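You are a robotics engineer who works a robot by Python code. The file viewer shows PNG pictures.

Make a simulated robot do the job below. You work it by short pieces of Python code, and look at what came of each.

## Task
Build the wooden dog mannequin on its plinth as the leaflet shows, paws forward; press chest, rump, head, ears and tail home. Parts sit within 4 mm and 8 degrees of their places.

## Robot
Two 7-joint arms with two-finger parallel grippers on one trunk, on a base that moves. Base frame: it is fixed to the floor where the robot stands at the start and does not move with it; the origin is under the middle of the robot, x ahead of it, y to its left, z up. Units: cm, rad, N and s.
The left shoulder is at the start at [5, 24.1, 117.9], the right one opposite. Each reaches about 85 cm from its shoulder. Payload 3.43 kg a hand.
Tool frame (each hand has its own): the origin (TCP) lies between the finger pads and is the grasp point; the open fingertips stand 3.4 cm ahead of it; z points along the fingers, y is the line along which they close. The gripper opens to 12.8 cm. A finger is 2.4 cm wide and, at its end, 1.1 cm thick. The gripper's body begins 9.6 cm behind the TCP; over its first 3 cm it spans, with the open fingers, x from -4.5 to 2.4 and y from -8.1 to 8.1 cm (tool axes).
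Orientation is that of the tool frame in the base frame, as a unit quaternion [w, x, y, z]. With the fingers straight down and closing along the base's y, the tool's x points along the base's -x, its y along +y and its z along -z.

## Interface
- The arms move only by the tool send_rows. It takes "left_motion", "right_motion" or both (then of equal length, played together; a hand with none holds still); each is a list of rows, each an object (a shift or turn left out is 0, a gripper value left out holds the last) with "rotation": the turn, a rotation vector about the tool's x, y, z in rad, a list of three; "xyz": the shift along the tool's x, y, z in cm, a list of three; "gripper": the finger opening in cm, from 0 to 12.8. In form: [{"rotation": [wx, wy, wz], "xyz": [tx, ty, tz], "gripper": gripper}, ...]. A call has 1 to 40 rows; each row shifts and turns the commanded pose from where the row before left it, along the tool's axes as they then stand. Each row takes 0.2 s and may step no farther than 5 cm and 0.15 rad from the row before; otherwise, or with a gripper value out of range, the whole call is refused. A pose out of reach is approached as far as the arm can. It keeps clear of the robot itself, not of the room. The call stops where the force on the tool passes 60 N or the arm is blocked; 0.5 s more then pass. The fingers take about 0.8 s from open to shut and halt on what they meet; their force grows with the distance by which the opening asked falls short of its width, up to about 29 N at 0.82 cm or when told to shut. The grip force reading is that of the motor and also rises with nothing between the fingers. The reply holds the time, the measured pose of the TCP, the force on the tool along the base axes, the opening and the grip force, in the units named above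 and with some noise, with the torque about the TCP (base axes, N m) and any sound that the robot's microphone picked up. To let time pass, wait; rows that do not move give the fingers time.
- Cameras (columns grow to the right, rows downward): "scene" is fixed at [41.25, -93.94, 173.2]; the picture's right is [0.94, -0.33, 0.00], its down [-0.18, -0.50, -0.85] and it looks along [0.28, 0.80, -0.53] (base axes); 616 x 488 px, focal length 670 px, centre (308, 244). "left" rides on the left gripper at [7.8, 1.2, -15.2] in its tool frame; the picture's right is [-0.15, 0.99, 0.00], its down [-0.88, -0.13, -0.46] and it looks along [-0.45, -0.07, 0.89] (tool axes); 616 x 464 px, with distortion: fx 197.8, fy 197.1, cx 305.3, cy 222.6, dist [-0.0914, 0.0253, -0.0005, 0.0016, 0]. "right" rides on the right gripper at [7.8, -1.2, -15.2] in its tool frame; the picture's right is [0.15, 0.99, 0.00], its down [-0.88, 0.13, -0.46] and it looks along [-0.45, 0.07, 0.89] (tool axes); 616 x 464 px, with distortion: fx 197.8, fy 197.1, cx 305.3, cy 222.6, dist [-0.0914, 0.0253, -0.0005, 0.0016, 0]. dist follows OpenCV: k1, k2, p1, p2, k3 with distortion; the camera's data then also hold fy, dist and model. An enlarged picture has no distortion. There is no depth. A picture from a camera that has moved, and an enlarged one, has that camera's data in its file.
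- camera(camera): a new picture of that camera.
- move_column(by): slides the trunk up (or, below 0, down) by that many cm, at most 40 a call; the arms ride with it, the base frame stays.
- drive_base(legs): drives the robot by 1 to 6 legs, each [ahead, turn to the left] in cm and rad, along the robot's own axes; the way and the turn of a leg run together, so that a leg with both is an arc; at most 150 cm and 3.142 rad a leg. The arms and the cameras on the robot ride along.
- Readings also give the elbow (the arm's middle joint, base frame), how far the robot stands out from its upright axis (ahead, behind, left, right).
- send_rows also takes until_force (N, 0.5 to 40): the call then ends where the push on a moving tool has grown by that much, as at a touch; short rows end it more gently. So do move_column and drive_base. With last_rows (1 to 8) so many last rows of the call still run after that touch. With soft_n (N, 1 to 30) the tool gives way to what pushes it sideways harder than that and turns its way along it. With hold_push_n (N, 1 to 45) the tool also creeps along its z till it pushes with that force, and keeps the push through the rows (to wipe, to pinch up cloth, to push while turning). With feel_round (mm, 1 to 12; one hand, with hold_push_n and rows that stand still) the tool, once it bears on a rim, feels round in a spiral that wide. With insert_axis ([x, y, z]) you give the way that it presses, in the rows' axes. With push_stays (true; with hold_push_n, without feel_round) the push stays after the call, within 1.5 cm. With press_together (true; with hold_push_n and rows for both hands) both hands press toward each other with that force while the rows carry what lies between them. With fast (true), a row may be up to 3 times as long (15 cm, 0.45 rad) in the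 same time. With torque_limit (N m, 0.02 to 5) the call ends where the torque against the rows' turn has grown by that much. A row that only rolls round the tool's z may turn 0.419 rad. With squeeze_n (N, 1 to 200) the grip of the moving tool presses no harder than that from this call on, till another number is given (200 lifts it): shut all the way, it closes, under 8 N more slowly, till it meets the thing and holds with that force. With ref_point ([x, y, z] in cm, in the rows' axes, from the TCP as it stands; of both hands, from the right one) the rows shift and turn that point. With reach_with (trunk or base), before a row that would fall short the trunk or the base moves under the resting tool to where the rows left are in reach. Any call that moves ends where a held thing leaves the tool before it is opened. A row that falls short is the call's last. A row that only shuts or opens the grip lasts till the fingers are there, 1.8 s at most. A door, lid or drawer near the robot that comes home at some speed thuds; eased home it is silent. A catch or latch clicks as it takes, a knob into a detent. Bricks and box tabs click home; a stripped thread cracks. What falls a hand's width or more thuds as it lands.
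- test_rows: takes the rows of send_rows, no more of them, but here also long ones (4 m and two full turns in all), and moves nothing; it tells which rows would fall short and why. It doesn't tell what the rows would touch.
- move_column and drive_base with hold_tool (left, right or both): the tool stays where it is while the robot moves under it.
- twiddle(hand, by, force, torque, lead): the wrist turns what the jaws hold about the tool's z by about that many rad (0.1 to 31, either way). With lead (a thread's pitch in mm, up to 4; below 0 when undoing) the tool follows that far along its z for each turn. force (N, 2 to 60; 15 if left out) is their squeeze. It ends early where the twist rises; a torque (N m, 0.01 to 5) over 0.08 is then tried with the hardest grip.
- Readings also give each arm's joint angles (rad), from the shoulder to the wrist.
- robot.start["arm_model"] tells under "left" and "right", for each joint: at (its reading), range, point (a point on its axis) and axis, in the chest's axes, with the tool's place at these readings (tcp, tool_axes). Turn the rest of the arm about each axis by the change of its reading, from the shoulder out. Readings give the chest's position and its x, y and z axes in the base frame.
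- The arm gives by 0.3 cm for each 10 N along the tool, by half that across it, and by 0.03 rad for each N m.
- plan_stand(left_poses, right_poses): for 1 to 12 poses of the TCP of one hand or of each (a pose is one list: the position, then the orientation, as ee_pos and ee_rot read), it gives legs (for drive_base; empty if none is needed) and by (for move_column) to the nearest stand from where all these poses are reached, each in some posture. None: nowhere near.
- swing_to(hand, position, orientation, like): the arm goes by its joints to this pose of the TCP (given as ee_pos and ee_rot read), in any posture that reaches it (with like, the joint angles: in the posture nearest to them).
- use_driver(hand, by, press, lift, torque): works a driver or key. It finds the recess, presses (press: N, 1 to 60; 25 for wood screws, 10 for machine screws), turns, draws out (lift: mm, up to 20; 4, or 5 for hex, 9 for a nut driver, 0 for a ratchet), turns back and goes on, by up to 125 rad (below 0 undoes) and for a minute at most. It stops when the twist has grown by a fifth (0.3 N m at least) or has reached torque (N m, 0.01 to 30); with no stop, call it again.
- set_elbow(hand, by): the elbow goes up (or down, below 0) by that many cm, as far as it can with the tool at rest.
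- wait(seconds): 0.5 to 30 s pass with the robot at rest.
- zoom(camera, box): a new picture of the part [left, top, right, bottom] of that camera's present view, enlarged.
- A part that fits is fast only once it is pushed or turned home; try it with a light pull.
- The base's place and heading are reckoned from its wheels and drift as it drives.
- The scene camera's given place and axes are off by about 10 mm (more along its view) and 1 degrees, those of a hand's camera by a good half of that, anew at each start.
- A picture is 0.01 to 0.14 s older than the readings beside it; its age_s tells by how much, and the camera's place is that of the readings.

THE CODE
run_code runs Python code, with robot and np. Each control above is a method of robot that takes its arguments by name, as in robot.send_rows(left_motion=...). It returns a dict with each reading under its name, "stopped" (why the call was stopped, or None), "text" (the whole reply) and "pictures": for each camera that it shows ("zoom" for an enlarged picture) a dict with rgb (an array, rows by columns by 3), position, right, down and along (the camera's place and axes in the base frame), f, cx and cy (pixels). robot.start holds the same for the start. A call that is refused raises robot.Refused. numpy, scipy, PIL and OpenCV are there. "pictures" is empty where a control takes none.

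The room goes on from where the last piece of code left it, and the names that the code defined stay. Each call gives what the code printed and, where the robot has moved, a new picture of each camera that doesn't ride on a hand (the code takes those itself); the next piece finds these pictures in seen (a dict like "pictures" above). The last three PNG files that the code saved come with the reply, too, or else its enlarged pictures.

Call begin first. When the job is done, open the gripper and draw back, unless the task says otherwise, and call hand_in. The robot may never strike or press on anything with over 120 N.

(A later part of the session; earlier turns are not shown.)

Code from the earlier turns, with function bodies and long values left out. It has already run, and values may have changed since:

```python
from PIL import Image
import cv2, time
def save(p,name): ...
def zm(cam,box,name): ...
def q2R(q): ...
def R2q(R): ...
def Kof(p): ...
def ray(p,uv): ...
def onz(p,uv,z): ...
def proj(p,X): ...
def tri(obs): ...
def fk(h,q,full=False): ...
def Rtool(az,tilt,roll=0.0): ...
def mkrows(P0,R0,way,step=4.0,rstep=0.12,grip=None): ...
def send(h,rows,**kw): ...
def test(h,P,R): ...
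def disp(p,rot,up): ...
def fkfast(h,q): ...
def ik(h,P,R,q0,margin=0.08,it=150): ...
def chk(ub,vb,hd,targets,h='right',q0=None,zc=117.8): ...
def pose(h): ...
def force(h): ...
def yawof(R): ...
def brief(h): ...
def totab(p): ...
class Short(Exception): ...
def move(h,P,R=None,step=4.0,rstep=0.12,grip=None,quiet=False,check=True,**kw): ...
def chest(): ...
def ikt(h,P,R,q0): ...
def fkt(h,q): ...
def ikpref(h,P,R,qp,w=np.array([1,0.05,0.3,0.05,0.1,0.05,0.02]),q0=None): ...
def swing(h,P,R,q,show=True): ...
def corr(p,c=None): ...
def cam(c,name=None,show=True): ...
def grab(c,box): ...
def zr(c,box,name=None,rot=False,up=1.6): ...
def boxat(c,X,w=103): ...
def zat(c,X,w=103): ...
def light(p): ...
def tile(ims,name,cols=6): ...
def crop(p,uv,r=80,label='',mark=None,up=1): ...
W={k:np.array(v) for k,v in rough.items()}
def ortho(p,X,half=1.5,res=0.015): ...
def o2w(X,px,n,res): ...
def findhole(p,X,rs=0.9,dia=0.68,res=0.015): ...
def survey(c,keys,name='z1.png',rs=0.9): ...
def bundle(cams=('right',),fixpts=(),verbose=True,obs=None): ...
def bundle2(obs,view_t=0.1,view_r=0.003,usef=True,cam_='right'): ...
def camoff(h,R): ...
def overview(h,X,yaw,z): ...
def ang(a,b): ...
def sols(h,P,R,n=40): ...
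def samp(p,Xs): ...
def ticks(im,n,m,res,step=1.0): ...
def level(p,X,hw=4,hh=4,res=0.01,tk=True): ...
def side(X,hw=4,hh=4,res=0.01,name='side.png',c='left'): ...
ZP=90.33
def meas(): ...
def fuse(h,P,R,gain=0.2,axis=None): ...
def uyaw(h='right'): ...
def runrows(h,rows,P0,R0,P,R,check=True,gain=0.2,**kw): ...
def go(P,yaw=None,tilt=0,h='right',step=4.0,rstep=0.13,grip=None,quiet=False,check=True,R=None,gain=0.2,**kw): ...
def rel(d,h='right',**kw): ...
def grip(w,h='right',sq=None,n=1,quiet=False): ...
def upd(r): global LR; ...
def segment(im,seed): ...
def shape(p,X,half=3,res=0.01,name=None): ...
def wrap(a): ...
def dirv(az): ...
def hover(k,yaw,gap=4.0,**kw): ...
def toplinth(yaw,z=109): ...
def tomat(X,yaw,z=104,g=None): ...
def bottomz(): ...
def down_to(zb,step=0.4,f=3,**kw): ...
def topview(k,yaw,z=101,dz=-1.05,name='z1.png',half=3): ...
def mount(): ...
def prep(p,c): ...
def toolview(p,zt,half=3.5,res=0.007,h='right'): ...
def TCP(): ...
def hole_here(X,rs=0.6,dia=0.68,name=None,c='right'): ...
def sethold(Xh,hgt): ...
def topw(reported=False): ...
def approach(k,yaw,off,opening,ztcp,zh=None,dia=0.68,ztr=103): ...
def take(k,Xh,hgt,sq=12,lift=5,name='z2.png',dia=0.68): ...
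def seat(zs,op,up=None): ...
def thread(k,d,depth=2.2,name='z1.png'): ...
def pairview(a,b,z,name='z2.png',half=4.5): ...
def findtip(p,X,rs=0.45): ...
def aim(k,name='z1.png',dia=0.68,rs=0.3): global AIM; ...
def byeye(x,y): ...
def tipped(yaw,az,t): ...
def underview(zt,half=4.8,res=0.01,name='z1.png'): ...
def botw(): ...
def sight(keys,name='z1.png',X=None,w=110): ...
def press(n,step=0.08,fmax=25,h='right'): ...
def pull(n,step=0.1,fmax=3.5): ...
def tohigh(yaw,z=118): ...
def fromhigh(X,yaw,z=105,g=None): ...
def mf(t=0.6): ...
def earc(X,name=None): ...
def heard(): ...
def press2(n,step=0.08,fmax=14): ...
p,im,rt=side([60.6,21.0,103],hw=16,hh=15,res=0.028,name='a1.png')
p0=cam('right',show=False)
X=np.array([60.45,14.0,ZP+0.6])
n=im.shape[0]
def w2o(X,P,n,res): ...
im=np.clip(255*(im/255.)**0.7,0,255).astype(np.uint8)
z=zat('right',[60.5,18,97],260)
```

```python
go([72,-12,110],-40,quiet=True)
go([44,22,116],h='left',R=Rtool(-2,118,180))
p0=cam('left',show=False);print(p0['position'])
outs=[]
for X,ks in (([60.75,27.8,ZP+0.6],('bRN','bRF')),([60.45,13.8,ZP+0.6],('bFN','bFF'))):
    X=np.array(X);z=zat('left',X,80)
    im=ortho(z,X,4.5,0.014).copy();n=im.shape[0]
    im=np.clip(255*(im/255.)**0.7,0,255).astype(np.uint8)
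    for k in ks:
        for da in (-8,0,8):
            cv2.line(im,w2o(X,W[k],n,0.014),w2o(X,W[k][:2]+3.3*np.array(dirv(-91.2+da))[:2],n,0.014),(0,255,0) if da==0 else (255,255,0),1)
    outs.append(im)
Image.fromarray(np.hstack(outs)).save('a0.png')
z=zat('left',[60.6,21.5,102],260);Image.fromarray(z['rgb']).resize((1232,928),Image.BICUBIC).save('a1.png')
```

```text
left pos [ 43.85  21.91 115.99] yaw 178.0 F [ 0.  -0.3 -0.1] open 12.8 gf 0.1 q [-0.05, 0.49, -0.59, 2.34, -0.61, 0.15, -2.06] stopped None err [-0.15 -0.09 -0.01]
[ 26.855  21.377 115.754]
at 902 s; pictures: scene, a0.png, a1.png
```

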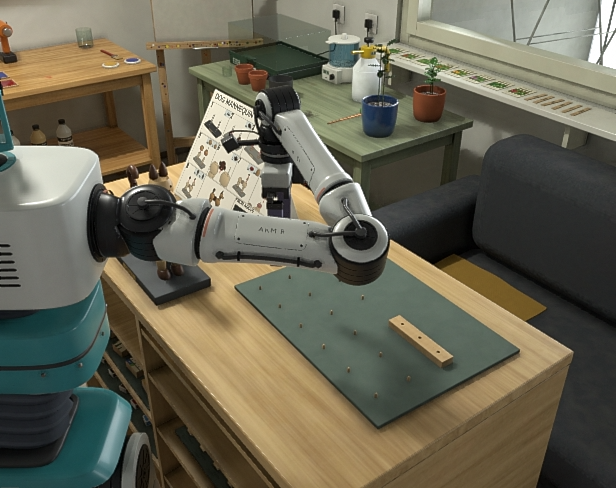

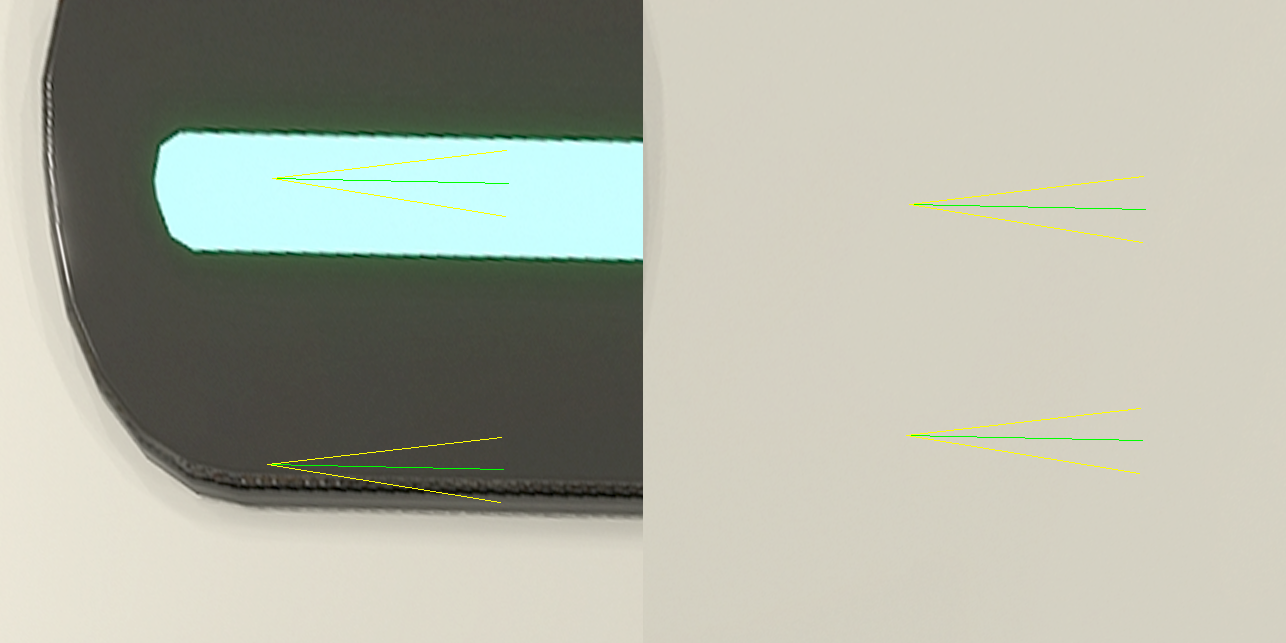

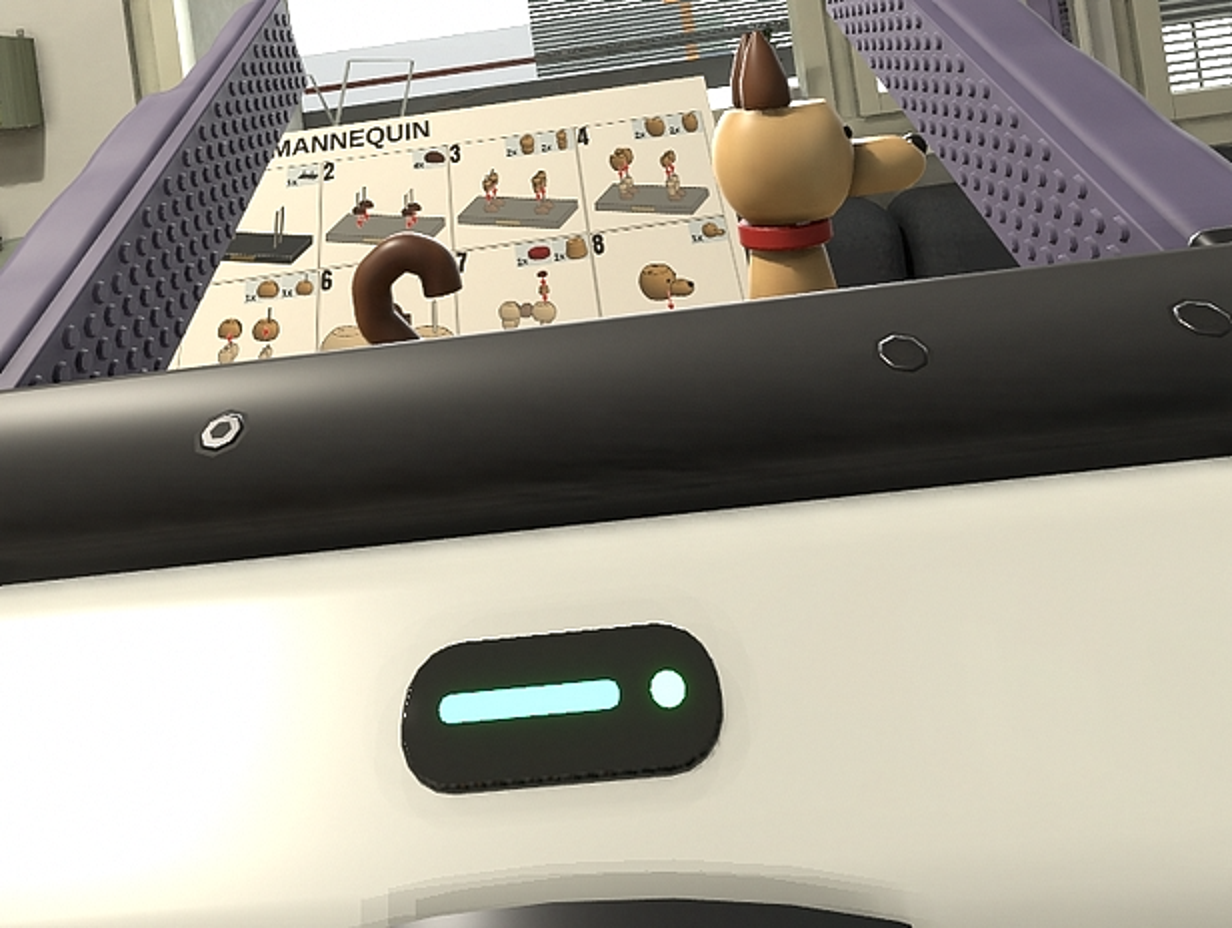

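```python
go([44,22,107],h='left',R=Rtool(-2,78,180))
p0=cam('left',show=False);print(p0['position'])
outs=[]
for X,ks in (([60.75,27.8,ZP+0.6],('bRN','bRF')),([60.45,13.8,ZP+0.6],('bFN','bFF'))):
    X=np.array(X);z=zat('left',X,80)
    im=ortho(z,X,4.5,0.014).copy();n=im.shape[0]
    im=np.clip(255*(im/255.)**0.7,0,255).astype(np.uint8)
    for k in ks:
        for da in (-8,0,8):
            cv2.line(im,w2o(X,W[k],n,0.014),w2o(X,W[k][:2]+3.3*np.array(dirv(-91.2+da))[:2],n,0.014),(0,255,0) if da==0 else (255,255,0),1)
    outs.append(im)
Image.fromarray(np.hstack(outs)).save('a0.png')
z=zat('left',[60.6,21.5,102],260);Image.fromarray(z['rgb']).resize((1232,928),Image.BICUBIC).save('a1.png')
```

```text
left pos [ 43.85  21.91 115.99] yaw 178.0 F [ 0.  -0.3 -0.1] open 12.8 gf 0.1 q [-0.05, 0.49, -0.59, 2.34, -0.61, 0.15, -2.06] stopped None
Traceback (most recent call last):
  File "code141", line 1, in <module>
    go([44,22,107],h='left',R=Rtool(-2,78,180))
    ~~^^^^^^^^^^^^^^^^^^^^^^^^^^^^^^^^^^^^^^^^^
  File "code46", line 33, in go
    r=runrows(h,mkrows(P0,R0,way,step,rstep,grip),P0,R0,P,way[-1][1],check,gain,**kw)
  File "code46", line 18, in runrows
    print(brief(h)); raise Short(t)
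                     ^^^^^^^^^^^^^^
Short: left hand would fall short: row 6 (row 6: joint 4 at its end (1 is at the shoulder); short by 1.4 cm and 0.122 rad; the last pose is in reach with the trunk moved by -25.0 cm; with reach_with the robot looks for a place from which the rows are in reach)
at 902 s; pictures: scene
```

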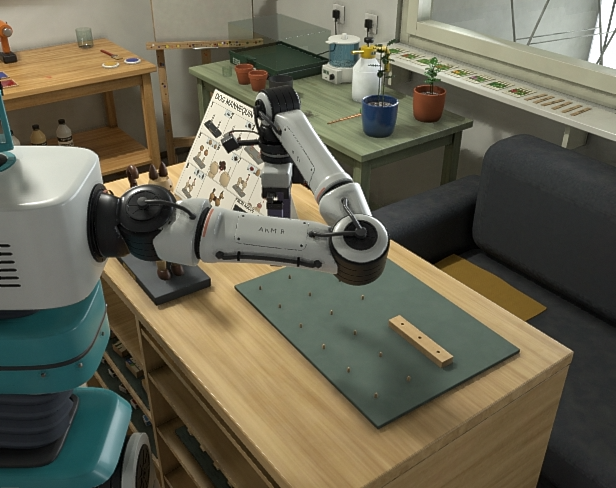

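```python
try:
    go([45,24,105],h='left',R=Rtool(-5,92,180))
except Short as e:
    print(e);go([43,35,106],h='left',R=Rtool(-12,95,180))
p0=cam('left',show=False);print(p0['position'])
outs=[]
for X,ks in (([60.75,27.8,ZP+0.6],('bRN','bRF')),([60.45,13.8,ZP+0.6],('bFN','bFF'))):
    X=np.array(X);z=zat('left',X,80)
    im=ortho(z,X,4.5,0.014).copy();n=im.shape[0]
    im=np.clip(255*(im/255.)**0.7,0,255).astype(np.uint8)
    for k in ks:
        for da in (-8,0,8):
            cv2.line(im,w2o(X,W[k],n,0.014),w2o(X,W[k][:2]+3.3*np.array(dirv(-91.2+da))[:2],n,0.014),(0,255,0) if da==0 else (255,255,0),1)
    outs.append(im)
Image.fromarray(np.hstack(outs)).save('a0.png')
z=zat('left',[60.6,21.5,102],260);Image.fromarray(z['rgb']).resize((1232,928),Image.BICUBIC).save('a1.png')
```

```text
left pos [ 44.93  23.96 105.09] yaw 175.2 F [-0.2  0.4 -0.1] open 12.8 gf 0.0 q [0.35, 0.9, -0.99, 2.29, -0.51, -0.11, -1.88] stopped None err [-0.07 -0.04  0.09]
[ 29.474  24.128 112.278]
at 903 s; pictures: scene, a0.png, a1.png
```

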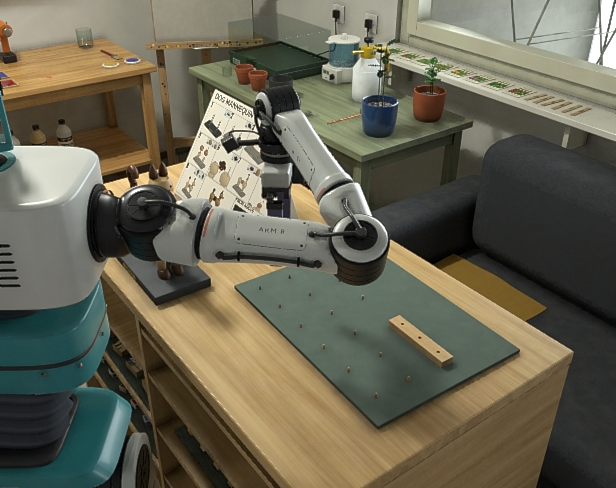

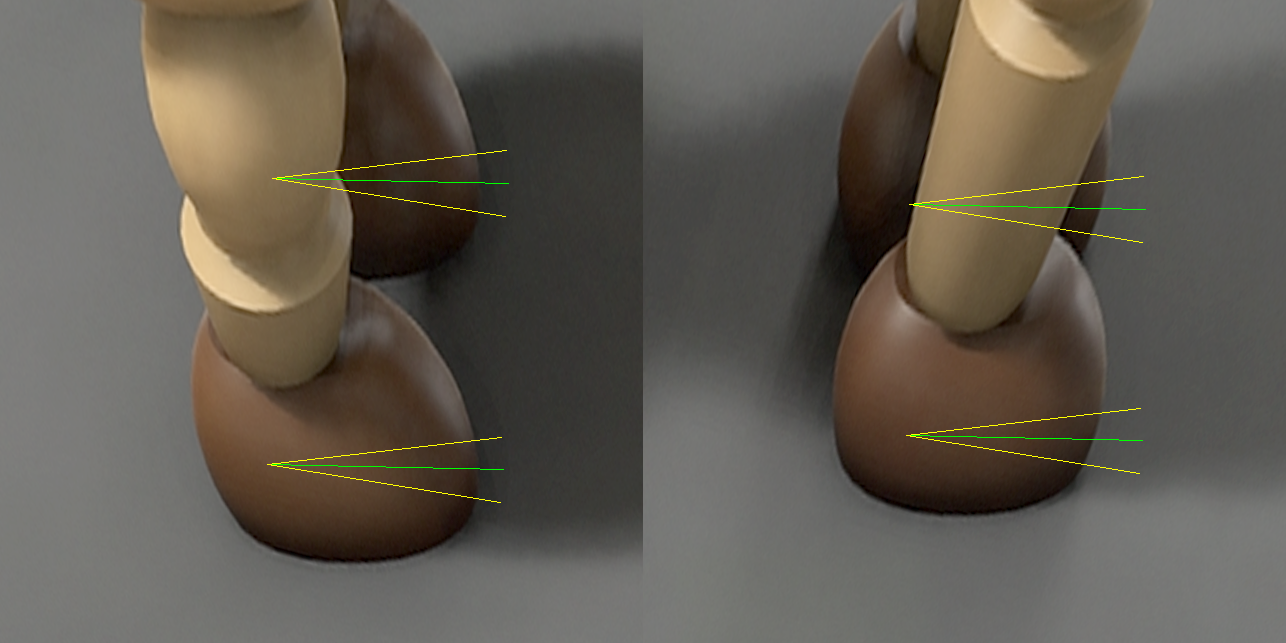

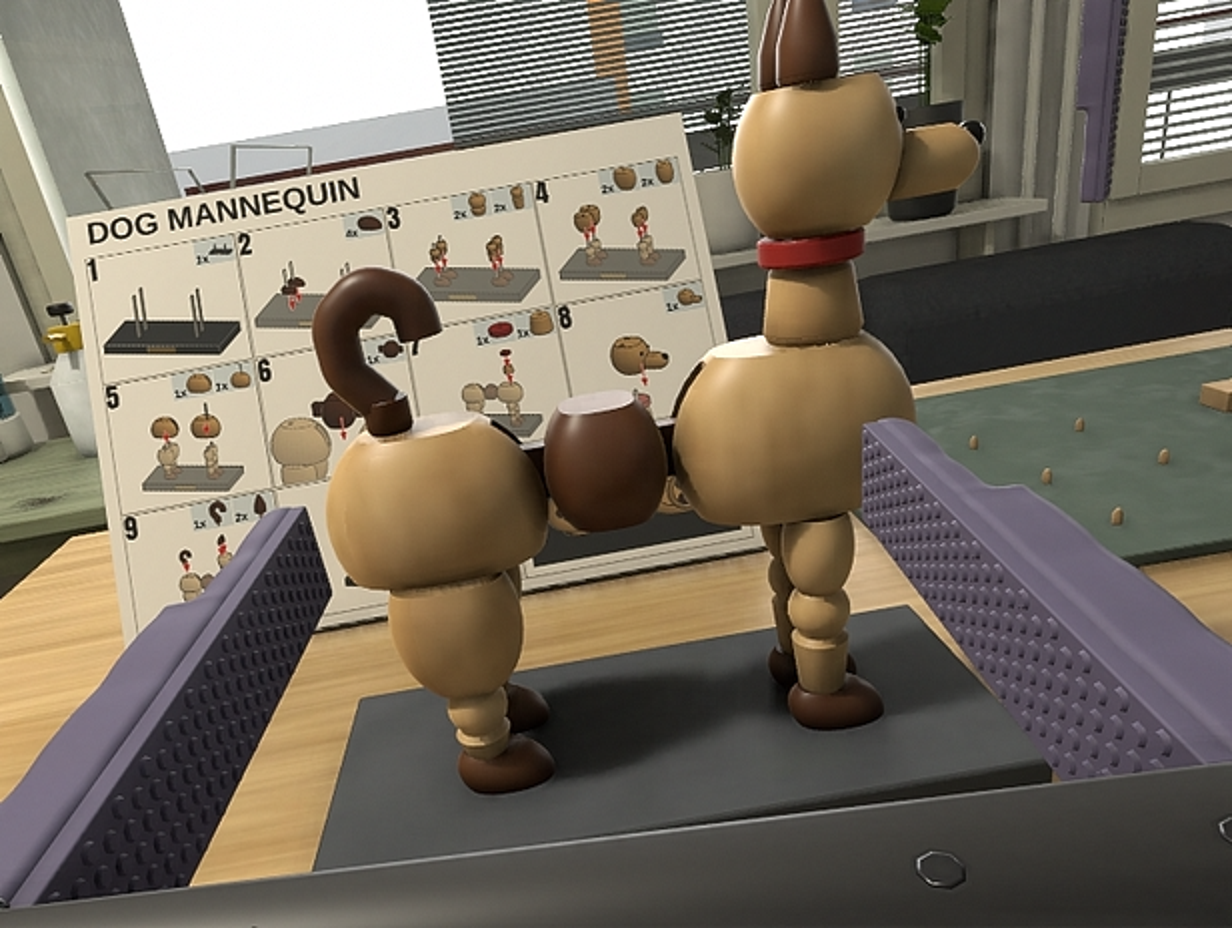

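```python
go([76,-18,110],-60,quiet=True)
s0=robot.start['pictures']['scene']['rgb'];p1=cam('scene',show=False);s1=p1['rgb']
Image.fromarray(np.hstack([s0,s1])).save('a0.png')
b=(100,190,300,330)
c0=Image.fromarray(s0).crop(b).resize((800,560),Image.BICUBIC);c1=Image.fromarray(s1).crop(b).resize((800,560),Image.BICUBIC)
Image.fromarray(np.vstack([np.array(c0),np.array(c1)])).save('a1.png')
print(proj(p1,[W[k] for k in ('cFN','cFF','cRN','cRF')]))
```

```text
[[154.085 293.072]
 [207.719 272.857]
 [103.521 237.703]
 [152.902 221.599]]
at 905 s; pictures: scene, a0.png, a1.png
```

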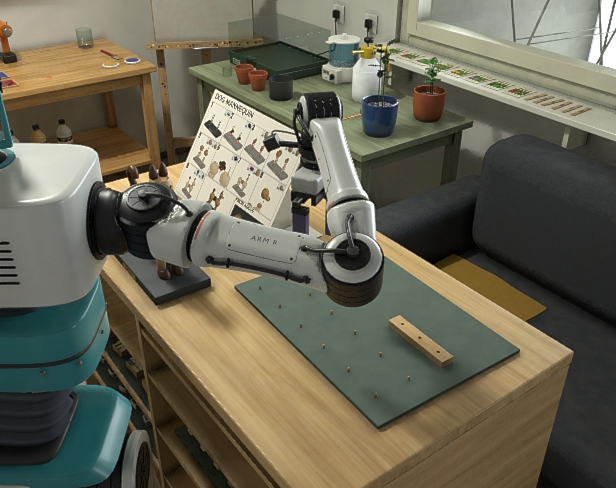

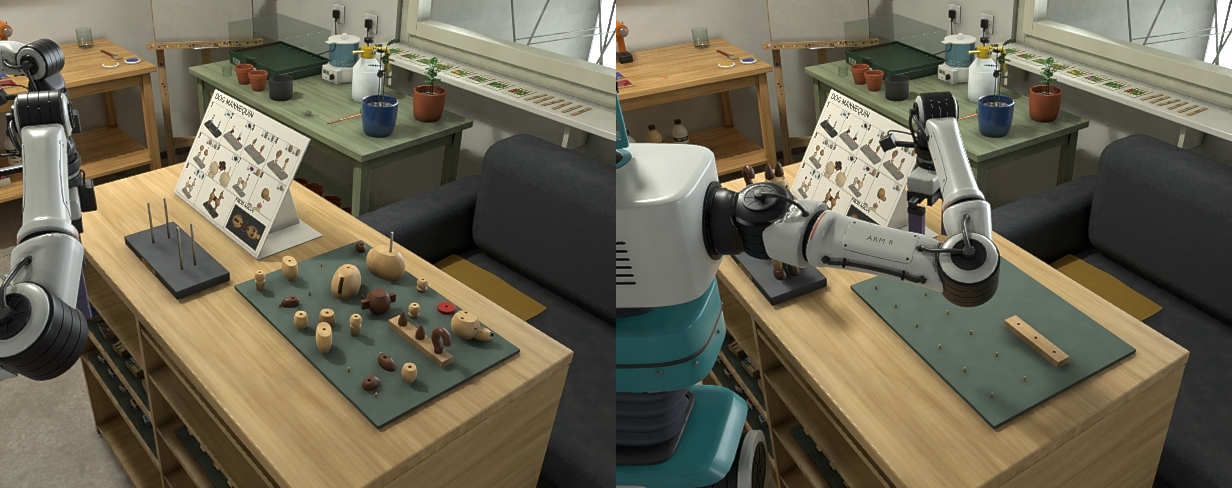

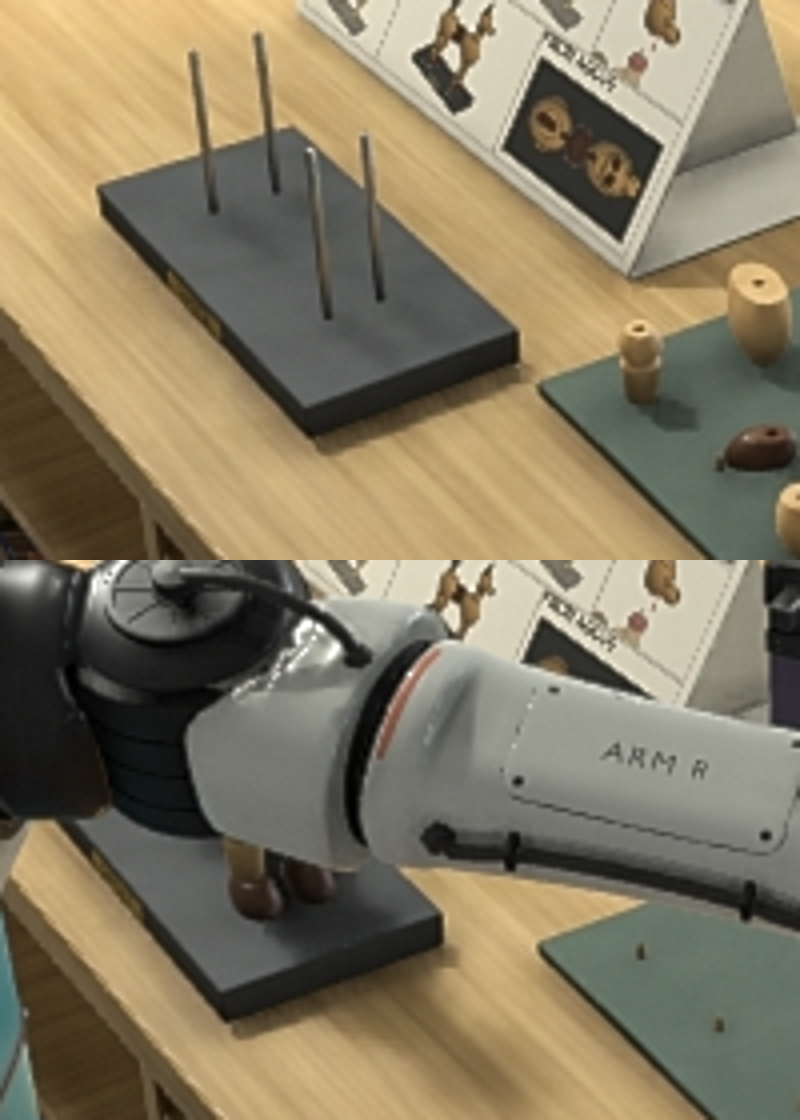

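```python
go([41,24,102],h='left',R=Rtool(-6,106,180))
upd(robot.wait(seconds=2))
print(brief('right'));print(brief('left'))
p,im,rt=side([60.6,21.0,103.5],hw=16,hh=15,res=0.028,name='a1.png')
```

```text
left pos [ 40.87  23.99 102.08] yaw 173.5 F [ 1.1 -0.2  0.1] open 12.8 gf 0.0 q [-0.21, 0.62, -0.49, 2.09, -0.53, 0.48, -2.14] stopped None err [-0.13 -0.01  0.08]
right pos [ 76.01 -18.12 110.03] yaw -60.0 F [-0.5 -0.2  0.3] open 12.79 gf 0.0 q [1.85, 1.94, -1.37, 2.14, -1.4, 2.01, -0.92] stopped None
left pos [ 40.89  24.   102.11] yaw 173.8 F [-0.2 -0.7  0.1] open 12.8 gf 0.1 q [-0.21, 0.62, -0.49, 2.1, -0.53, 0.47, -2.14] stopped None
at 907 s; pictures: scene, a1.png
```

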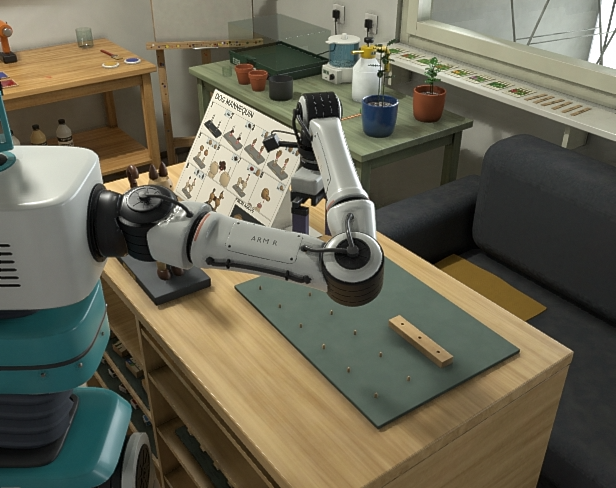

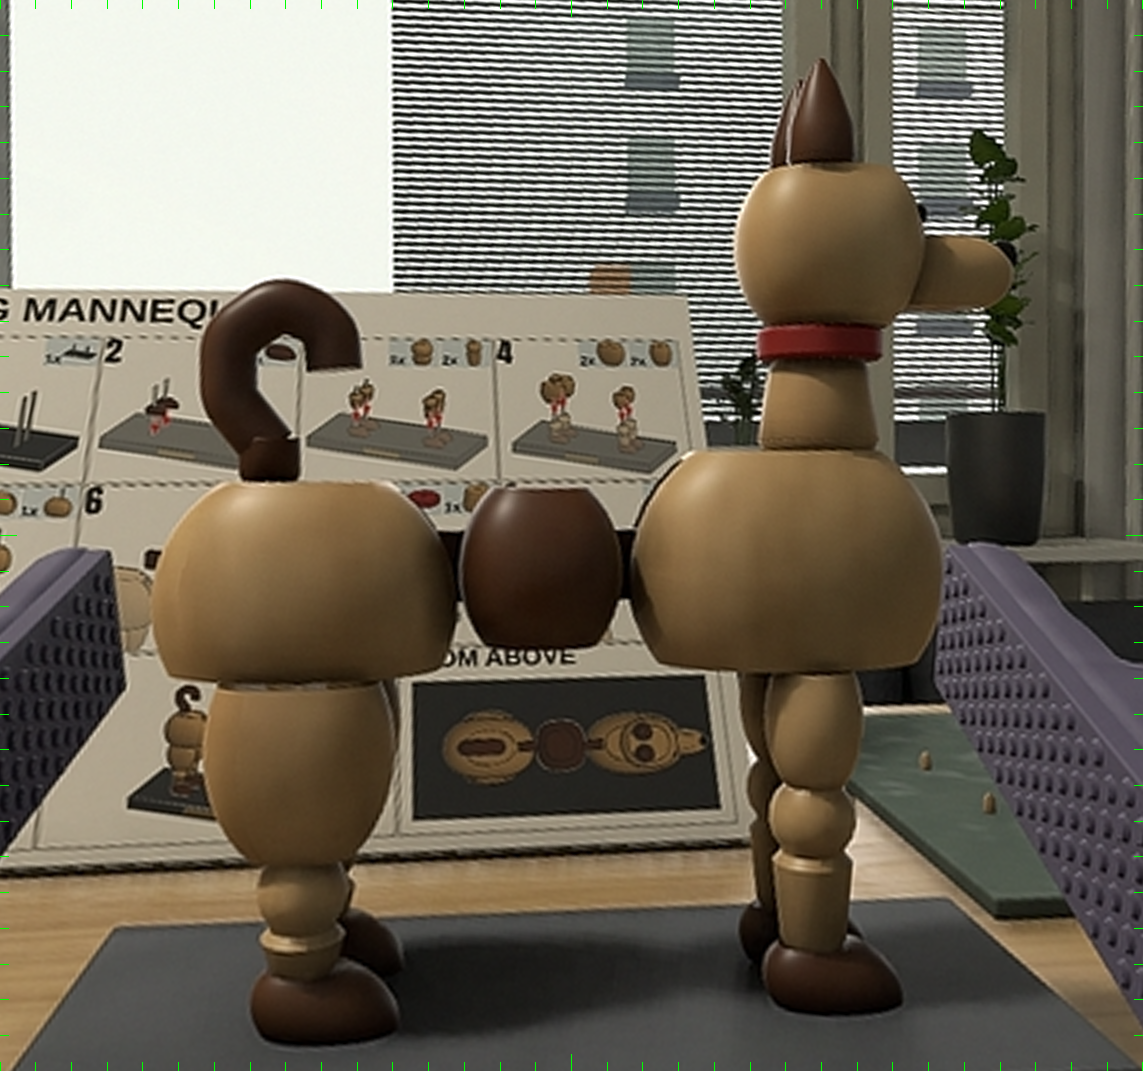

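Request:
hand_in()

```text
Handed in.
```

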